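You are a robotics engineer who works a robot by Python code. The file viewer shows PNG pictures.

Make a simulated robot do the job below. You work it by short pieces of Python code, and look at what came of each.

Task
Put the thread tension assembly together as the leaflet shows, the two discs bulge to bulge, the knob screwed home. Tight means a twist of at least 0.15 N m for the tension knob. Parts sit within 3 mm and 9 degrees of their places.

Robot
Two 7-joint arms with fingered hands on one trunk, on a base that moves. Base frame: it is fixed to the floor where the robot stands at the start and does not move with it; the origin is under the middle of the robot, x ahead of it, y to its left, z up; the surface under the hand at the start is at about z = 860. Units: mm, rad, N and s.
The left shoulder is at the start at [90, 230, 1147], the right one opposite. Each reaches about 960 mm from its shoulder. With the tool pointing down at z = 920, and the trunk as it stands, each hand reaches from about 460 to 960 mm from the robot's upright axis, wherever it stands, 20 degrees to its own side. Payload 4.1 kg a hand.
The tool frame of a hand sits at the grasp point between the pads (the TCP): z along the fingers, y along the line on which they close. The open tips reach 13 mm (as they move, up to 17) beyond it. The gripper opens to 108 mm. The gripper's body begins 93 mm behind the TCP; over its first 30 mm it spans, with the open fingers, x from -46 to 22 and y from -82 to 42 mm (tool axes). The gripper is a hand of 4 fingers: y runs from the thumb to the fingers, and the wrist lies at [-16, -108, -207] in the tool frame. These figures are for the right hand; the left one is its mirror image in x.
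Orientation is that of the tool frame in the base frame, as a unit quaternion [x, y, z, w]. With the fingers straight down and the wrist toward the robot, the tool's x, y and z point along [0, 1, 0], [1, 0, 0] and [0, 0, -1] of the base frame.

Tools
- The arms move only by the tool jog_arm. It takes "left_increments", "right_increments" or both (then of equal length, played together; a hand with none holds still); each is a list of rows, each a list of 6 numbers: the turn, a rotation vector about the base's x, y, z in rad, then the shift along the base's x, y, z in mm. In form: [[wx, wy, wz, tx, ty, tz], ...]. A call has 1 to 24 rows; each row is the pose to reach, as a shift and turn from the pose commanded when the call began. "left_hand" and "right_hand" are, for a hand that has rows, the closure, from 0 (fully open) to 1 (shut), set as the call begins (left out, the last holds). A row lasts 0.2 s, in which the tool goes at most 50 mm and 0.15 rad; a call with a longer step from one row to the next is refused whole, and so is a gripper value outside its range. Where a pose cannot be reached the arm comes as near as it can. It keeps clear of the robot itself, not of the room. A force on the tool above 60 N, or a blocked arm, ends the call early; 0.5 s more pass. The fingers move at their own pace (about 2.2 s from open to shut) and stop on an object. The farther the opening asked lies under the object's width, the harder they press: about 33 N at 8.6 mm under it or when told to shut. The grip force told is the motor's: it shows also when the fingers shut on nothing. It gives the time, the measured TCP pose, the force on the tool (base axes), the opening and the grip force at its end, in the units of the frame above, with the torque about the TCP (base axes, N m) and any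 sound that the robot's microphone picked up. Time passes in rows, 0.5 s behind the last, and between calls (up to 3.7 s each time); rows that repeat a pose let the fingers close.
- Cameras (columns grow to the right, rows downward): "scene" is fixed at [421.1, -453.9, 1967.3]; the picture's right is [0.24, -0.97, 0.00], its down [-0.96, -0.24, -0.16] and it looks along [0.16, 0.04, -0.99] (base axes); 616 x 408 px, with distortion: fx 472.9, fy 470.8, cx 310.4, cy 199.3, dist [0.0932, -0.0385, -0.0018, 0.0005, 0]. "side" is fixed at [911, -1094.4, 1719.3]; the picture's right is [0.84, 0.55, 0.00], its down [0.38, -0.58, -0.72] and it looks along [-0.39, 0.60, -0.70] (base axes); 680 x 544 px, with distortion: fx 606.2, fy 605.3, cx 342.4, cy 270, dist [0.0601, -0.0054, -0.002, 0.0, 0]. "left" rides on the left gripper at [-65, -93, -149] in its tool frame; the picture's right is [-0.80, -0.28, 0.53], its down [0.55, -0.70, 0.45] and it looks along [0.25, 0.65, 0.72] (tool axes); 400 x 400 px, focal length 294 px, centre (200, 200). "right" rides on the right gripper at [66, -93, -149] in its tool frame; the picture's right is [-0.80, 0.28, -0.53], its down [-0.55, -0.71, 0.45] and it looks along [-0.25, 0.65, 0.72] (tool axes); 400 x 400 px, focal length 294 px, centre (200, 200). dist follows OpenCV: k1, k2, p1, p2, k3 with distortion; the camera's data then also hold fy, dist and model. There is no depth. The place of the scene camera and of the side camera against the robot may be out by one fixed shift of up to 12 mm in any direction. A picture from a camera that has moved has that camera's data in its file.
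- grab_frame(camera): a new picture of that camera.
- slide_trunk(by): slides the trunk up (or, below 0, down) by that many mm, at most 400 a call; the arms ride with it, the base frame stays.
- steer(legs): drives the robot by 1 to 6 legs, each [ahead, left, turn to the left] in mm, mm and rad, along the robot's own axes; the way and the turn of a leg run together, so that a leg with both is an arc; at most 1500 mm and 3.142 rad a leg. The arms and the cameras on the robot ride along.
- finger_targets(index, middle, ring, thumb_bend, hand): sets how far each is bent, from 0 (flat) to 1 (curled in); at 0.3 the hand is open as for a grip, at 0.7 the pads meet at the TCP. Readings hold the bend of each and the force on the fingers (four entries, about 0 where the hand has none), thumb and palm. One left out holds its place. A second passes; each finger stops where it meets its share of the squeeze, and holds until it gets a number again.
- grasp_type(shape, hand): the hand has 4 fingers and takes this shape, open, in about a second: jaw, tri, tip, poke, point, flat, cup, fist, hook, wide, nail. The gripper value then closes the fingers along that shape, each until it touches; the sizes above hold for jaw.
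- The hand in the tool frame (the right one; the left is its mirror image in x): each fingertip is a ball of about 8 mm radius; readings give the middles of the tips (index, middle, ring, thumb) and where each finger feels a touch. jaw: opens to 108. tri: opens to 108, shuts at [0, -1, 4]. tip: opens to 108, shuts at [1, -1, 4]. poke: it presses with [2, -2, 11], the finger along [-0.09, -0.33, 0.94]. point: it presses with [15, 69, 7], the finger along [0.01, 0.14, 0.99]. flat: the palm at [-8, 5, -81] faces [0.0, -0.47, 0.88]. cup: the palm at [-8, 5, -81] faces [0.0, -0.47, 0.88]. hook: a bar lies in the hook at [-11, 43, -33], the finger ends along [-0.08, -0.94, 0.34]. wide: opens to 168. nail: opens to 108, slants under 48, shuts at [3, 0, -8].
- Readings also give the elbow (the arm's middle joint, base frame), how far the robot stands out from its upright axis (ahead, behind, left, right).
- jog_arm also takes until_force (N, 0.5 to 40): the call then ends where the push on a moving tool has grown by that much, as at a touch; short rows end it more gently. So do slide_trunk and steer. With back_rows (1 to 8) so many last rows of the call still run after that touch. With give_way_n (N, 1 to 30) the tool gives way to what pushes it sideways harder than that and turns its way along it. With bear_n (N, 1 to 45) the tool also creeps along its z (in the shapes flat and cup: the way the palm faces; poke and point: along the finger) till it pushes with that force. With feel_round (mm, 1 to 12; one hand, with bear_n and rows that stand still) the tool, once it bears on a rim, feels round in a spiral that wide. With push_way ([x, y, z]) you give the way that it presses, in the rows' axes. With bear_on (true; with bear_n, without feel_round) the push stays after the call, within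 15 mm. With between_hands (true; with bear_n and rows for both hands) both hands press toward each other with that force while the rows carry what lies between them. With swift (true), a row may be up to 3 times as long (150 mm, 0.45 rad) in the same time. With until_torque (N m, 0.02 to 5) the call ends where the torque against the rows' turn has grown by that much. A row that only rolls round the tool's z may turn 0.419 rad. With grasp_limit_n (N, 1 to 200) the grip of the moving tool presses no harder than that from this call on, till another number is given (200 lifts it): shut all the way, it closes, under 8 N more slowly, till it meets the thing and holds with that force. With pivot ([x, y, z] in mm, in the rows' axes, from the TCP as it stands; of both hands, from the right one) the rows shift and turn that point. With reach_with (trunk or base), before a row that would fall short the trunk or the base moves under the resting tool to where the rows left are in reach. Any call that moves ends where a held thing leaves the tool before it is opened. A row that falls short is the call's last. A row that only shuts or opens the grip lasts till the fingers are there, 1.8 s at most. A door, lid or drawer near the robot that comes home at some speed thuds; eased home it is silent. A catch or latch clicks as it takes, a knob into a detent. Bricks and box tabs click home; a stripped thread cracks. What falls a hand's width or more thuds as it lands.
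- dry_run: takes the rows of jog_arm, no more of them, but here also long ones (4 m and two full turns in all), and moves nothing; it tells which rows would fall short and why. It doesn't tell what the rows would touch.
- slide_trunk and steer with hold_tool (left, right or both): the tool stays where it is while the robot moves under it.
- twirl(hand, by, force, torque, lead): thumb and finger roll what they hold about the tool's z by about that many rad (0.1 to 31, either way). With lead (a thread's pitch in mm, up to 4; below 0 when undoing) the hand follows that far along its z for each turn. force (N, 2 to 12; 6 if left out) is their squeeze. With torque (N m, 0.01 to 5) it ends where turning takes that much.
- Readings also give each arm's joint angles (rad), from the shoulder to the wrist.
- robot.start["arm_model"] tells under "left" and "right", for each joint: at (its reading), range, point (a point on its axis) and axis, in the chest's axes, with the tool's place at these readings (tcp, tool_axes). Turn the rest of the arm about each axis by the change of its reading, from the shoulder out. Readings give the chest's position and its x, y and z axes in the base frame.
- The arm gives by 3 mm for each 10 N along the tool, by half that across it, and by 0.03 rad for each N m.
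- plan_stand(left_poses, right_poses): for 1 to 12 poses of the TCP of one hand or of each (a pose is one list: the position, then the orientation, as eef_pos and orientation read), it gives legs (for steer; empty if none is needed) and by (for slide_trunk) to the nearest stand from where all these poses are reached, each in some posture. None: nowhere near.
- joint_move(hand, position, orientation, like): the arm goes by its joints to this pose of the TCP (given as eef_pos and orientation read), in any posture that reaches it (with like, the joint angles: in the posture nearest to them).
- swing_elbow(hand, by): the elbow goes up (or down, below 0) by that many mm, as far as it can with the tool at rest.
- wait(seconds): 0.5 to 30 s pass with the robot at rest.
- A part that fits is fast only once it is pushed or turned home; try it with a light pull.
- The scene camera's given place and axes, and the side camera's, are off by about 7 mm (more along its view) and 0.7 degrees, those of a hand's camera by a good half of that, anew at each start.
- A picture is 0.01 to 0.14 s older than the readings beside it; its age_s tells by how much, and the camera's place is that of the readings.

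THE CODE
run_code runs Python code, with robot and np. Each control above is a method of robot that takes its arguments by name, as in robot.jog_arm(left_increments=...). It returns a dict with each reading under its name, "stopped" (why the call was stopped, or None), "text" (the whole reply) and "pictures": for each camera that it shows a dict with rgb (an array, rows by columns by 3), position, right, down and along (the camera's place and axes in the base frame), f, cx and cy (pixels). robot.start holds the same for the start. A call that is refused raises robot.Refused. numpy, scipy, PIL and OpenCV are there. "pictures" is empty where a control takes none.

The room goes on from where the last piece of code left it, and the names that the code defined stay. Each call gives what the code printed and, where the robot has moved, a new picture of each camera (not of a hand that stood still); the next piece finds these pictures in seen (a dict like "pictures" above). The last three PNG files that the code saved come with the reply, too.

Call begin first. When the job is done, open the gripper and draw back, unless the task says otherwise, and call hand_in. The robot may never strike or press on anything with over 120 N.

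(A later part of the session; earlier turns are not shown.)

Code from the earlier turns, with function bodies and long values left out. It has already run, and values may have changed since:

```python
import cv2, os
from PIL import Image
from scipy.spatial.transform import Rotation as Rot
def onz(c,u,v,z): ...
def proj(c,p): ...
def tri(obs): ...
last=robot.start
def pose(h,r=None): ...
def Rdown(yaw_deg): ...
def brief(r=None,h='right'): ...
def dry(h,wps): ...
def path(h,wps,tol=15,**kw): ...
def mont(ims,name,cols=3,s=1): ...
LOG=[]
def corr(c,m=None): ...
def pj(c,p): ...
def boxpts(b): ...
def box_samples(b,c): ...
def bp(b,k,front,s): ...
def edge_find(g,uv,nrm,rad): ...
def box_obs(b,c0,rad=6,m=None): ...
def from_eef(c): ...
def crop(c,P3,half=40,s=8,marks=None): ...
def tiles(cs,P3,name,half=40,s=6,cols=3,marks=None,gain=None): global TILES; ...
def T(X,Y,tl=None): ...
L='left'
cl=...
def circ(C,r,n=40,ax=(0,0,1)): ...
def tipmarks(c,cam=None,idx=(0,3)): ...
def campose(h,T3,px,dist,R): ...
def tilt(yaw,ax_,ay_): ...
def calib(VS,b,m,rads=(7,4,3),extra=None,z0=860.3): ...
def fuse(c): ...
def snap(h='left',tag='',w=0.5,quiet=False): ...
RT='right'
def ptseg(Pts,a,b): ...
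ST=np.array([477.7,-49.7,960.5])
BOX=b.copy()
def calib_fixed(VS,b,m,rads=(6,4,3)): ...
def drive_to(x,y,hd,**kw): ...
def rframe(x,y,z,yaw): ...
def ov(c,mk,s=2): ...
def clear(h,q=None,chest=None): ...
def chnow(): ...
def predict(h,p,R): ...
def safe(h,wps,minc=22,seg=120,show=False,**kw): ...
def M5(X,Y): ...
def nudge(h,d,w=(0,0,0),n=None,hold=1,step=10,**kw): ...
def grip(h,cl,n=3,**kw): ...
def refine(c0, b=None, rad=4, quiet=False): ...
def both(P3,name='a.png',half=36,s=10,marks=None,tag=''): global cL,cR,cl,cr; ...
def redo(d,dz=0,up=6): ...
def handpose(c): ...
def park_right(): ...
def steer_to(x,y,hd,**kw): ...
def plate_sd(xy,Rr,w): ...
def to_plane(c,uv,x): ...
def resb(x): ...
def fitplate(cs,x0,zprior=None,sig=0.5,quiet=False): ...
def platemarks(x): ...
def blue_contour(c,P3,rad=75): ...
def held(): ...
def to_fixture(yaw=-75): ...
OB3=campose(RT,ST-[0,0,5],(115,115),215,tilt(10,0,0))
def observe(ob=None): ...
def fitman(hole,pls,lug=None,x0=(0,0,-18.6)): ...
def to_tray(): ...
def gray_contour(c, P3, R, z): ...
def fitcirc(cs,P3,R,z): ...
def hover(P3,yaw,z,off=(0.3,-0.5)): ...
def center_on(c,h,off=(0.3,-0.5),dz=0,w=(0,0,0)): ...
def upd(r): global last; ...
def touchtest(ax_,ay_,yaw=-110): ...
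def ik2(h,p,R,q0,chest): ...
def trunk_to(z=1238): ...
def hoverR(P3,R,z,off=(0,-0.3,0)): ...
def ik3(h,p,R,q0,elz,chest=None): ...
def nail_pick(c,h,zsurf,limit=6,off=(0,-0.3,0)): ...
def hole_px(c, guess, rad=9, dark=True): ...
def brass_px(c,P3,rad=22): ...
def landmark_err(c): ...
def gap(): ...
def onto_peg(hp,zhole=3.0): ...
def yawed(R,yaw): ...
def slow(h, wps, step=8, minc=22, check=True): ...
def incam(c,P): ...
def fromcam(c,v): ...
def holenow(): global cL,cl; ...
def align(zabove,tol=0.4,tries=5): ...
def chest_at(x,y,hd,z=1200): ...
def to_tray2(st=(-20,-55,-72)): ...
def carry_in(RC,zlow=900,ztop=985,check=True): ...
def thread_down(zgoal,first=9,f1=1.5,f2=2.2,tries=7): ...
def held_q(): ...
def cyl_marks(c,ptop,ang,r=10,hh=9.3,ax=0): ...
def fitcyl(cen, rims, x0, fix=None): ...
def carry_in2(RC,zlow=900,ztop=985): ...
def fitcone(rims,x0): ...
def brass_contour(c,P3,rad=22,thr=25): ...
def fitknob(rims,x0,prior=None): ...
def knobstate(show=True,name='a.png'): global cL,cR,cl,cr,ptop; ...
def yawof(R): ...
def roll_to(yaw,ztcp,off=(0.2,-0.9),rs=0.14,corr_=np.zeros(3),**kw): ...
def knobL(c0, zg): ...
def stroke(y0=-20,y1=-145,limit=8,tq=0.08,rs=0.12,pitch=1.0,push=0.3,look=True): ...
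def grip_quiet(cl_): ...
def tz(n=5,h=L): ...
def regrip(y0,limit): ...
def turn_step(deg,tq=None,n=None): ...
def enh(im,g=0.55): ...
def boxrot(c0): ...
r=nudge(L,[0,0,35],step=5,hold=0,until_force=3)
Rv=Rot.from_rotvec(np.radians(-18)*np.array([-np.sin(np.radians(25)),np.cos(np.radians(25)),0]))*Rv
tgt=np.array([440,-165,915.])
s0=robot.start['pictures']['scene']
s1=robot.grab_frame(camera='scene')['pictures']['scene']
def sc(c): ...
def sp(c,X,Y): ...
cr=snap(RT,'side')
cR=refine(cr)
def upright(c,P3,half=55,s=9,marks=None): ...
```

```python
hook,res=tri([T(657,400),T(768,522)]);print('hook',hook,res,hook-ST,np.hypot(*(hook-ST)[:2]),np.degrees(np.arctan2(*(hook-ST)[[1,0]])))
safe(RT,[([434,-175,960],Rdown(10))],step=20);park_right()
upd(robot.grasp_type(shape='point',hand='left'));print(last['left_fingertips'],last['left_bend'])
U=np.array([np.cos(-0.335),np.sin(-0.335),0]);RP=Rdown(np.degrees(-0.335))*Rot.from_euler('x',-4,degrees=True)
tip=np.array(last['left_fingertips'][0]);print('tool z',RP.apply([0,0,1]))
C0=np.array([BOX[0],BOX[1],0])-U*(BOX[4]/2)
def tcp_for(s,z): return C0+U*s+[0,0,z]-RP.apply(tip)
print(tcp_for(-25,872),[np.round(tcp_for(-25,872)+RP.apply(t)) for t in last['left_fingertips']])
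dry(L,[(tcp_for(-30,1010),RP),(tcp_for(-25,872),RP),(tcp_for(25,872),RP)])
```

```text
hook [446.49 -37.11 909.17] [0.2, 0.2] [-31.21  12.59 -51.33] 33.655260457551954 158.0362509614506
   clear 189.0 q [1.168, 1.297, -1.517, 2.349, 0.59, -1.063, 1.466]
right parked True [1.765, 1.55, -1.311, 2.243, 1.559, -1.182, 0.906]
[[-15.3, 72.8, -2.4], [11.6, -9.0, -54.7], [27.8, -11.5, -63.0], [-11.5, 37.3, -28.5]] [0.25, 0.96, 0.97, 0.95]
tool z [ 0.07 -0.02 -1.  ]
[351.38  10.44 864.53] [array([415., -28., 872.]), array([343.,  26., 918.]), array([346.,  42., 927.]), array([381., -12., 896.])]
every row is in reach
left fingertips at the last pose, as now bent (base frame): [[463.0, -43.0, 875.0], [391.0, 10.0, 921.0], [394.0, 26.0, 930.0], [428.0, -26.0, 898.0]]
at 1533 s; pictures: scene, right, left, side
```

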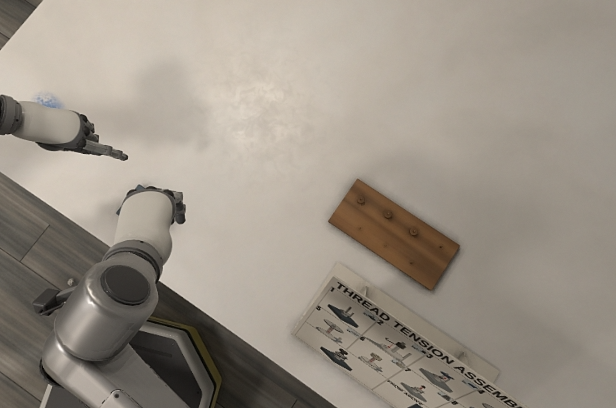

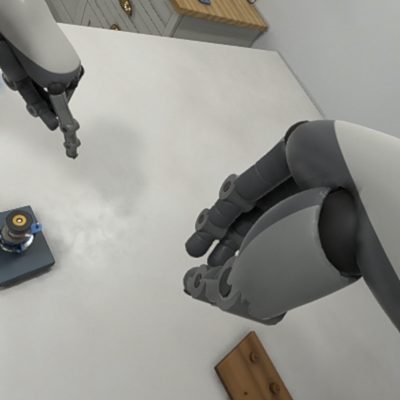

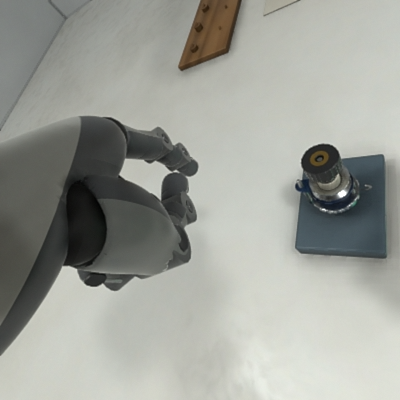

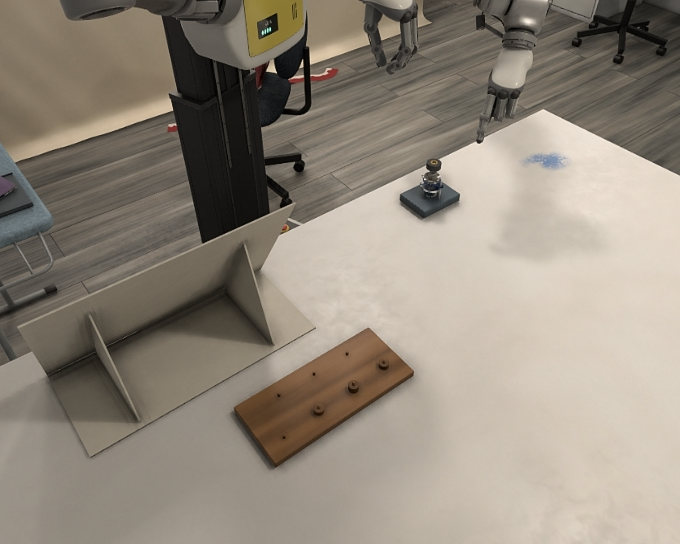

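```python
RP=Rdown(np.degrees(-0.335))*Rot.from_euler('x',-7,degrees=True)
ok=safe(L,[(tcp_for(-30,1030),RP)],step=20) and safe(L,[(tcp_for(-25,900),RP)],step=8,until_force=4)
if ok:
    r=nudge(L,tcp_for(-20,874)-pose(L)[0],step=2,hold=0,until_force=3);brief(h=L)
c=snap(L,'push');print(c['tcp']+c['R'].apply(c['tips'][0]),last.get('left_touch'),last['left_mean force'])
sd=robot.grab_frame(camera='side')['pictures']['side']
mont([cv2.resize(c['rgb'],(800,800),interpolation=cv2.INTER_CUBIC),cv2.resize(sd['rgb'][110:240,370:500],(800,800),interpolation=cv2.INTER_CUBIC)],'a.png',2)
```

```text
clear 439.0 q [1.642, 0.681, -1.747, 2.475, 0.572, -1.435, 2.011]
   clear 415.0 q [1.396, 0.567, -1.925, 2.271, 0.257, -1.389, 2.03]
t=1546.0 stop=None p=[355.    9.4 861.5] yaw=-19.2 z=[0.114, -0.039, -0.993] F=[0.7, -0.2, -0.2] T=[0.01, 0.02, 0.01] open=0.0 gf=0.1 ff=[0.0, 0.0, 0.0, 0.0, 0.0, 0.0] elbow=[327.9, 370.3, 1184.3]
315 left push tcp [355.53   8.36 861.94] reading-fused [-0.53  0.94 -0.24]
[414.44 -28.2  870.42] None [0.08, -0.02, 0.16]
at 1546 s; pictures: scene, left, side, a.png
```

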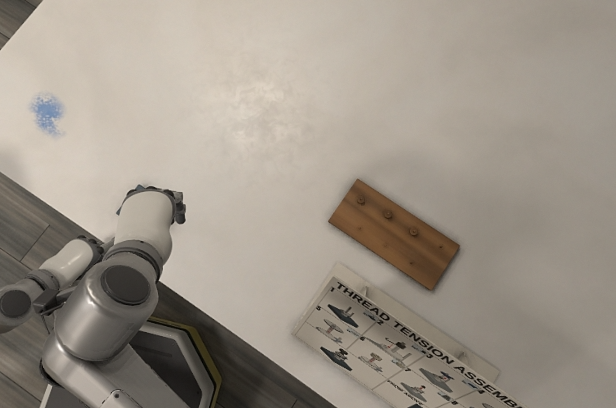

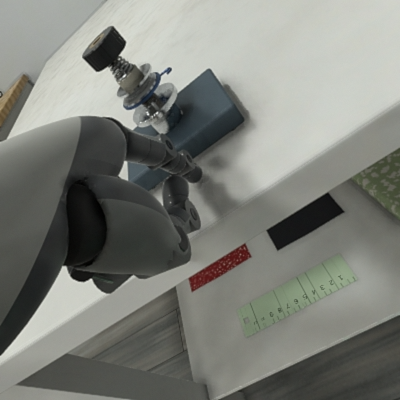

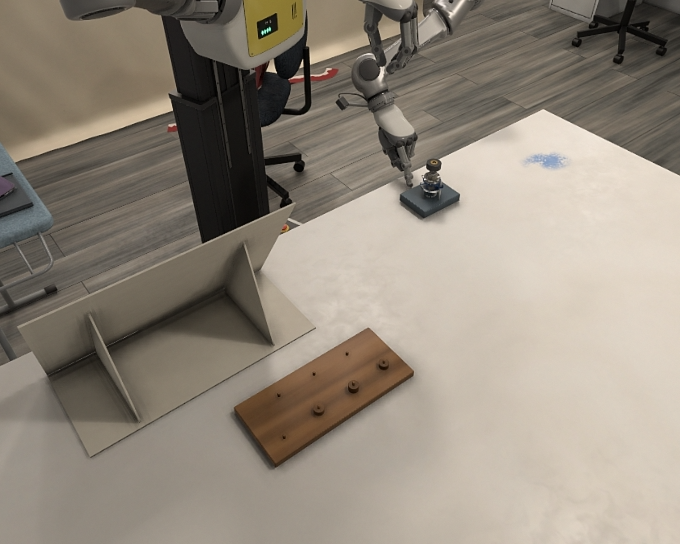

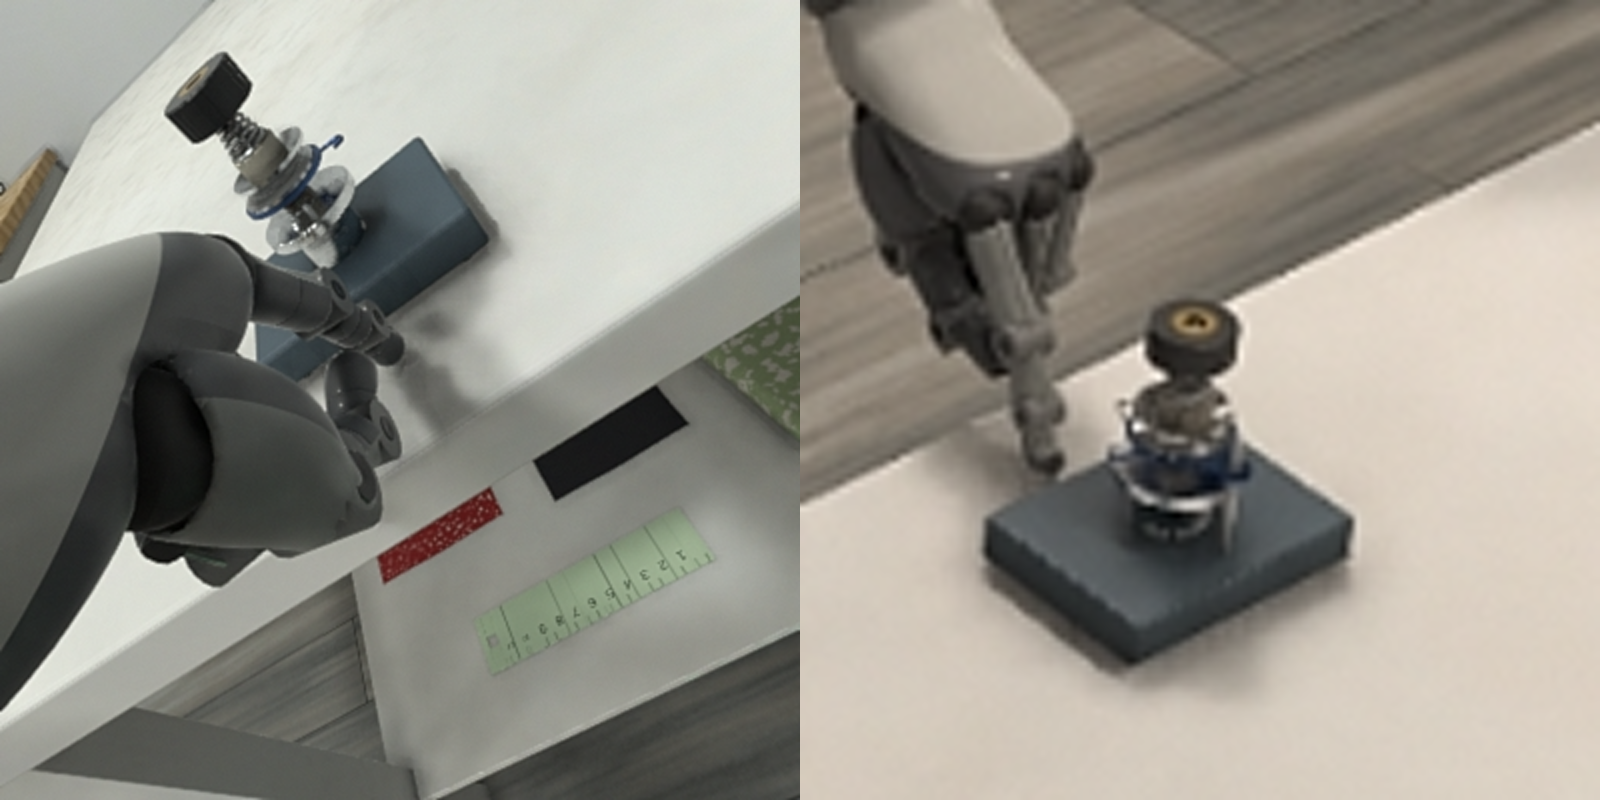

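```python
nudge(L,[0,0,2.0],hold=0)
r=nudge(L,U*22,step=1.5,hold=0,until_force=2.5);brief(h=L);print(last.get('left_touch'),last['left_fingertips'][0])
pc=pose(L)[0]
r=nudge(L,U*12,step=1.5,hold=1,until_force=18);brief(h=L);print(last.get('left_touch'),last['left_fingertips'][0],pose(L)[0]-pc)
c=snap(L,'push');print(last['left_mean force'])
sd=robot.grab_frame(camera='side')['pictures']['side']
mont([cv2.resize(c['rgb'][:250,30:280],(800,800),interpolation=cv2.INTER_CUBIC),cv2.resize(sd['rgb'][110:240,370:500],(800,800),interpolation=cv2.INTER_CUBIC)],'a.png',2)
```

```text
t=1550.8 stop=stopped in row 15 (left hand): the force on the tool changed by as much as was asked; the commanded pose now lies on the row's line, as far along as the tool got p=[374.7   1.8 865.3] yaw=-19.4 z=[0.114, -0.039, -0.993] F=[-1.6, 1.2, -0.9] T=[0.01, 0.02, -0.06] open=103.8 gf=0.0 ff=[2.3, 0.1, 0.1, 0.0, 0.1, 0.0] elbow=[325.6, 368.3, 1189.3]
[[-12.0, 73.2, 0.2], None, None, None] [-14.0, 66.1, -0.7]
t=1553.1 stop=None p=[385.9  -2.4 862.9] yaw=-19.5 z=[0.111, -0.039, -0.993] F=[-8.5, 4.1, -1.5] T=[-0.01, 0.02, -0.1] open=103.8 gf=0.1 ff=[8.6, 0.0, 0.0, 0.0, 0.0, 0.0] elbow=[330.8, 364.1, 1186.9]
[[-11.7, 75.3, 5.1], None, None, None] [-13.9, 67.3, 0.2] [11.2 -4.2 -2.4]
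316 left push tcp [385.73  -2.74 863.25] reading-fused [ 0.07  0.44 -0.55]
[-7.54, 2.79, -2.15]
at 1554 s; pictures: scene, left, side, a.png
```

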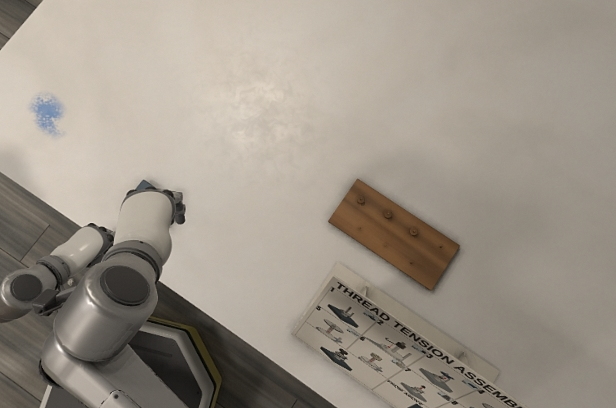

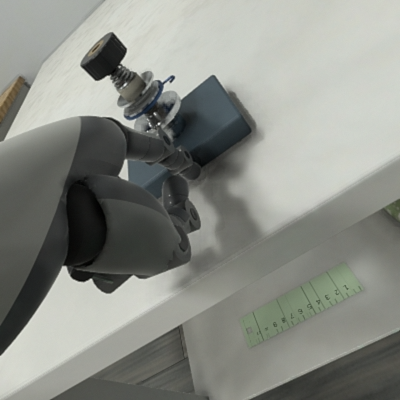

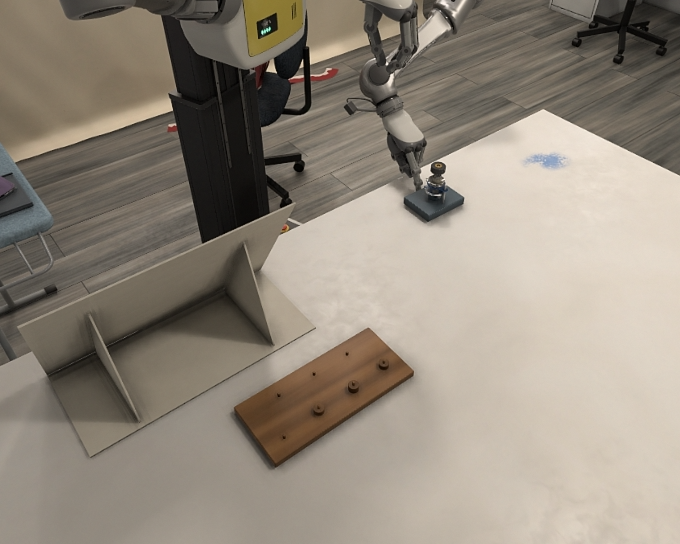

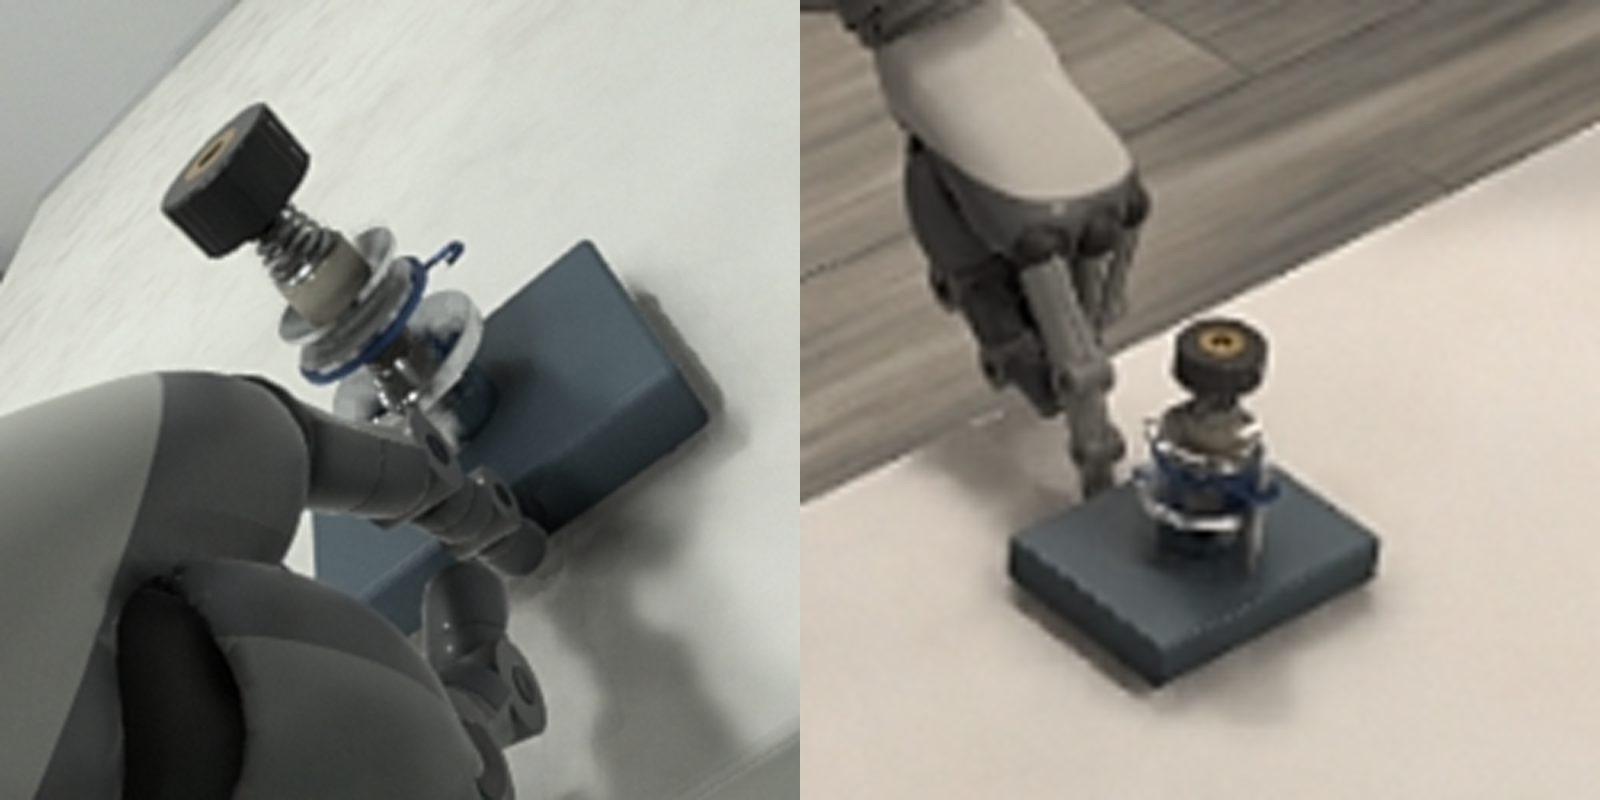

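```python
r=nudge(L,U*18+[0,0,1.0],step=1.5,hold=1,until_force=10);brief(h=L);print(last.get('left_touch'),pose(L)[0]-pc)
r=nudge(L,-U*22+[0,0,3],step=3,hold=0);print(r['left_force'],r.get('left_touch'))
c=snap(L,'after push')
ok=safe(L,[(pose(L)[0]+[0,0,60]-U*5,None),(pose(L)[0]+[0,20,170]-U*5,None)],step=12,until_force=5)
cf=snap(L,'after push')
Image.fromarray(enh(upright(c,ST+U*29-[0,0,38],60,8),0.8)).save('a.png')
```

```text
t=1557.0 stop=None p=[402.1  -7.6 865.6] yaw=-19.5 z=[0.111, -0.039, -0.993] F=[-7.7, 3.8, -0.8] T=[0.03, 0.01, 0.0] open=0.0 gf=0.1 ff=[9.0, 0.0, 0.0, 0.1, 0.1, 0.0] elbow=[330.0, 361.4, 1191.7]
[[-11.9, 74.8, 4.0], None, None, None] [27.4 -9.4  0.3]
[0.0, 0.3, 0.0] None
317 left after push tcp [384.08  -2.52 869.01] reading-fused [-0.88  0.52 -0.31]
   clear 449.0 q [1.658, 0.738, -1.717, 2.405, 0.625, -1.339, 1.918]
318 left after push tcp [ 380.46   18.78 1039.19] reading-fused [-0.16  0.12  0.51]
at 1568 s; pictures: scene, left, side, a.png
```

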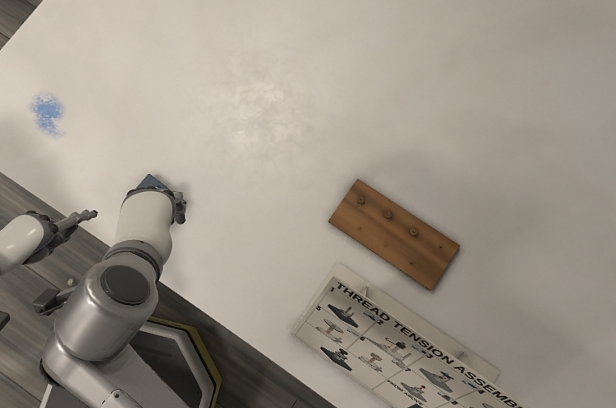

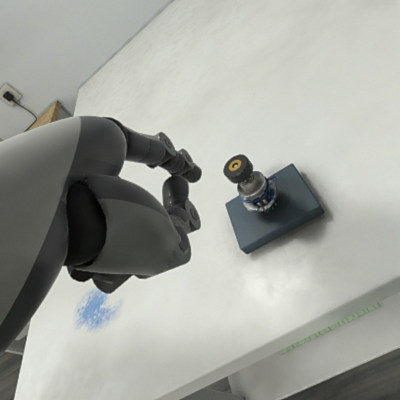

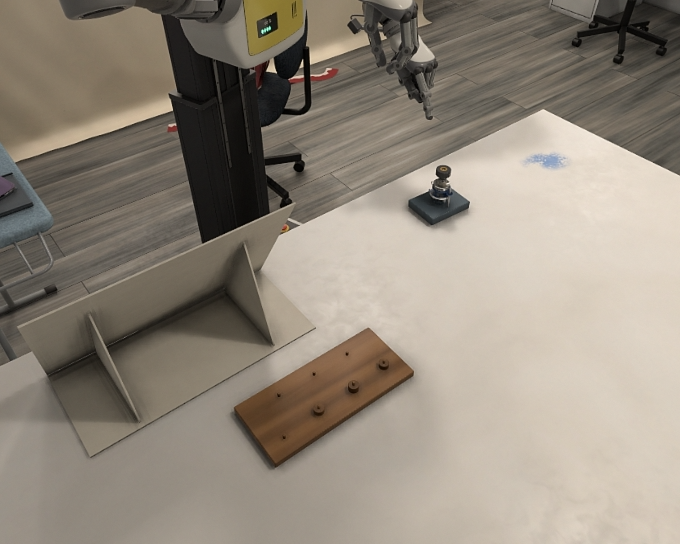

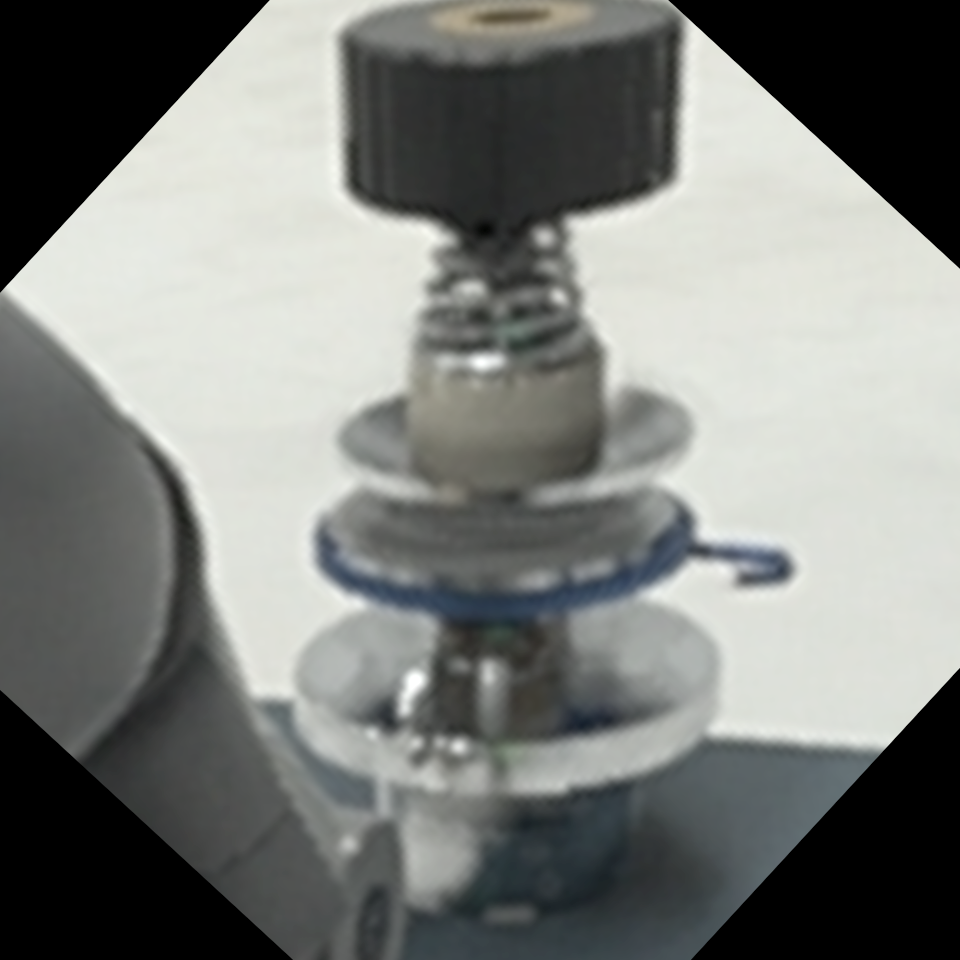

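```python
ok=safe(L,[([430,110,1060],Rdown(-40))],step=20)
upd(robot.grasp_type(shape='jaw',hand='left'));grip(L,0.0,n=3,grasp_limit_n=200)
STn=ST+U*28.5
ok=ok and safe(L,[([560,30,1040],Rdown(-70)),([575,-5,985],Rdown(-70))],step=15,until_force=5)
c=snap(L,'final')
OBn=(OB3[0]+U*28+[0,0,0],OB3[1]);path(RT,[([460,-210,1090],Rdown(15)),OBn],show=False)
c2=snap(RT,'final')
kn=lambda cc:brass_px(cc,STn+[0,0,3],22)
top,res=tri([(corr(c),*kn(c)),(corr(c2),*kn(c2))]);print('knob top',top,res,'from the slid place',np.linalg.norm((top-ST)[:2]),'from start place',np.linalg.norm((top-ST)[:2]-[54.2,-19.4]))
mont([enh(crop(c_,np.r_[top[:2],915],45,8),0.8) for c_ in (c,c2)],'a.png',2)
```

```text
clear 539.0 q [1.73, 1.073, -1.773, 2.304, 0.927, -0.77, 1.227]
   grip 0.0 open 105.3 gf 0.0 ff [0.0, 0.0, 0.0, 0.0, 0.0, 0.0] tips [-9.1, 61.2, 4.2] [6.3, -61.2, 2.0] F [-1.0, 0.9, 0.0]
   clear 450.0 q [1.648, 0.583, -1.672, 1.468, 1.85, -0.576, -0.131]
319 left final tcp [575.59  -4.3  984.95] reading-fused [-0.49  0.7  -0.55]
320 right final tcp [ 465.07 -161.69  956.66] reading-fused [ 0.83 -0.31  0.94]
knob top [506.46 -62.22 961.99] [0.6, 0.6] from the slid place 31.363274159546393 from start place 26.357906311447373
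at 1585 s; pictures: scene, right, left, side, a.png
```

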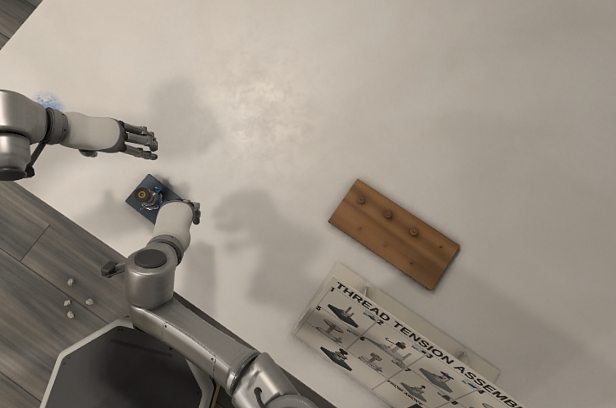

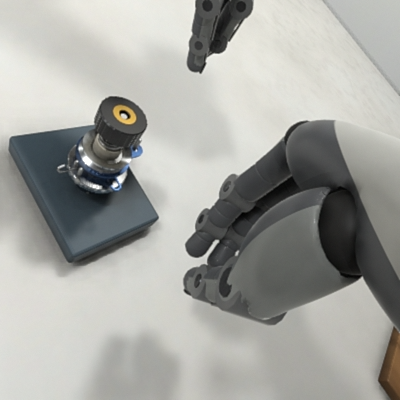

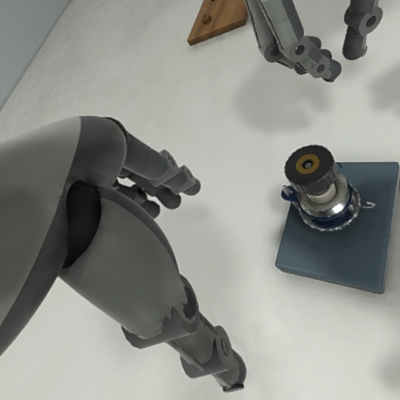

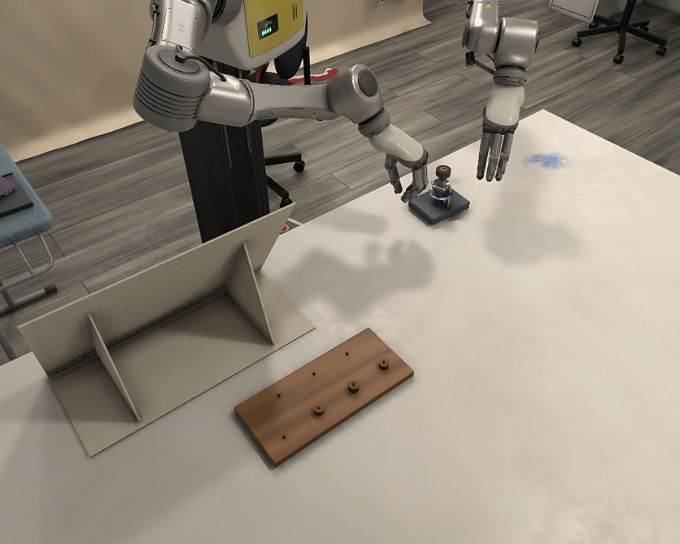

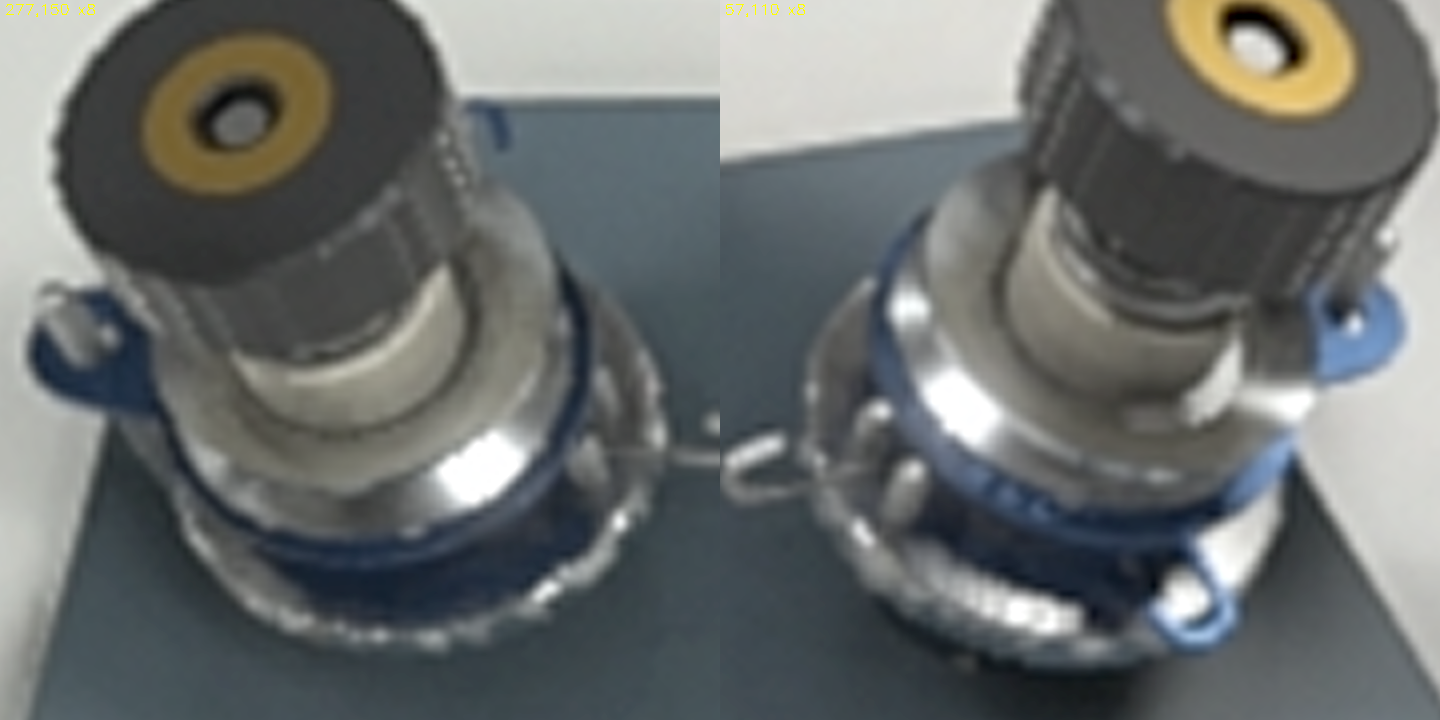

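```python
ok1=safe(L,[([590,20,1060],None),([520,180,1130],Rdown(-50))],step=25)
ok2=path(RT,[([455,-195,975],Rdown(10)),([450,-210,1090],Rdown(20)),([430,-260,1250],Rdown(15))],show=False)
grip(RT,0.0,n=3)
upd(robot.wait(seconds=2));print(ok1,ok2,last['left_eef_pos'],last['right_eef_pos'],last['left_opening'],last['right_opening'],last['left_mean force'],last['right_mean force'])
s1=robot.grab_frame(camera='side')['pictures']['side'];s0=robot.start['pictures']['side']
mont([s0['rgb'],s1['rgb']],'a.png',2)
print([l for t in LOG for l in t.split('\n') if any(k in l.lower() for k in ('thud','crack','click','sound','bump'))])
```

```text
clear 629.0 q [1.913, 1.14, -1.81, 1.97, 1.735, -0.607, 0.318]
   grip 0.0 open 105.3 gf 0.1 ff [0.0, 0.0, 0.0, 0.0, 0.1, 0.0] tips [8.6, 62.2, 3.6] [-7.3, -61.1, 2.1] F [0.6, -0.6, -0.1]
True True [520.4, 179.0, 1129.6] [427.6, -258.2, 1247.8] 105.3 105.3 [-0.03, 0.08, 0.11] [-0.02, -0.13, -0.07]
['heard: thud']
at 1599 s; pictures: scene, right, left, side, a.png
```

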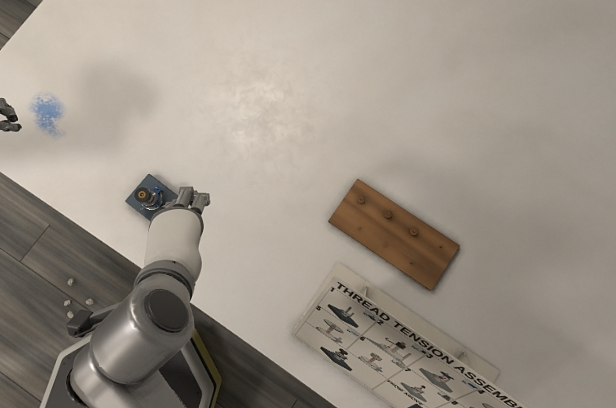

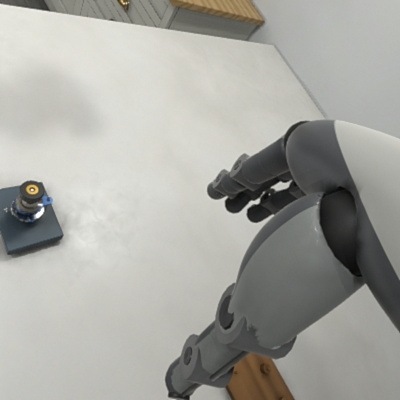

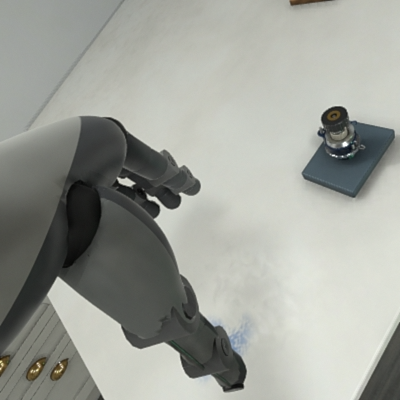

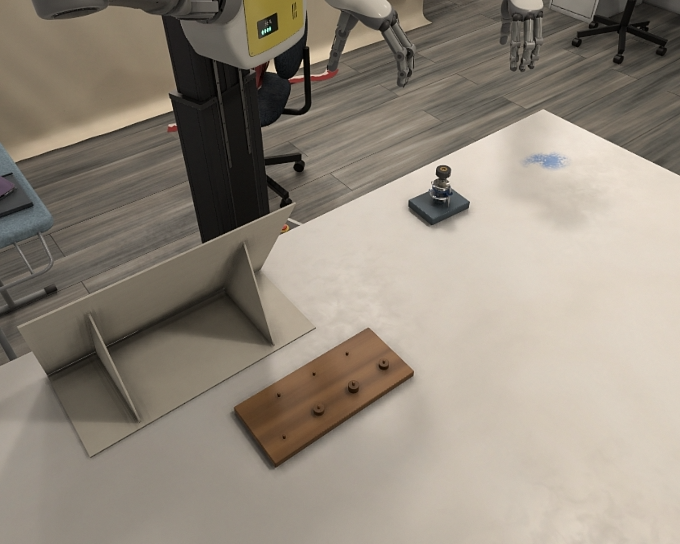

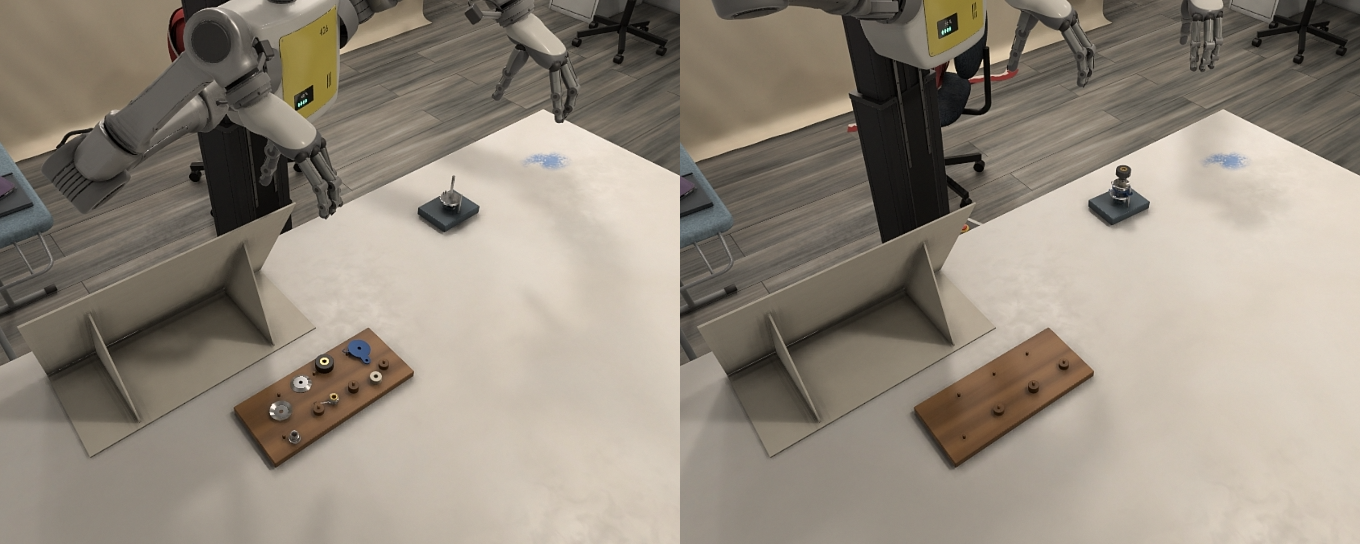

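Request:
hand_in()

```text
Handed in.
```

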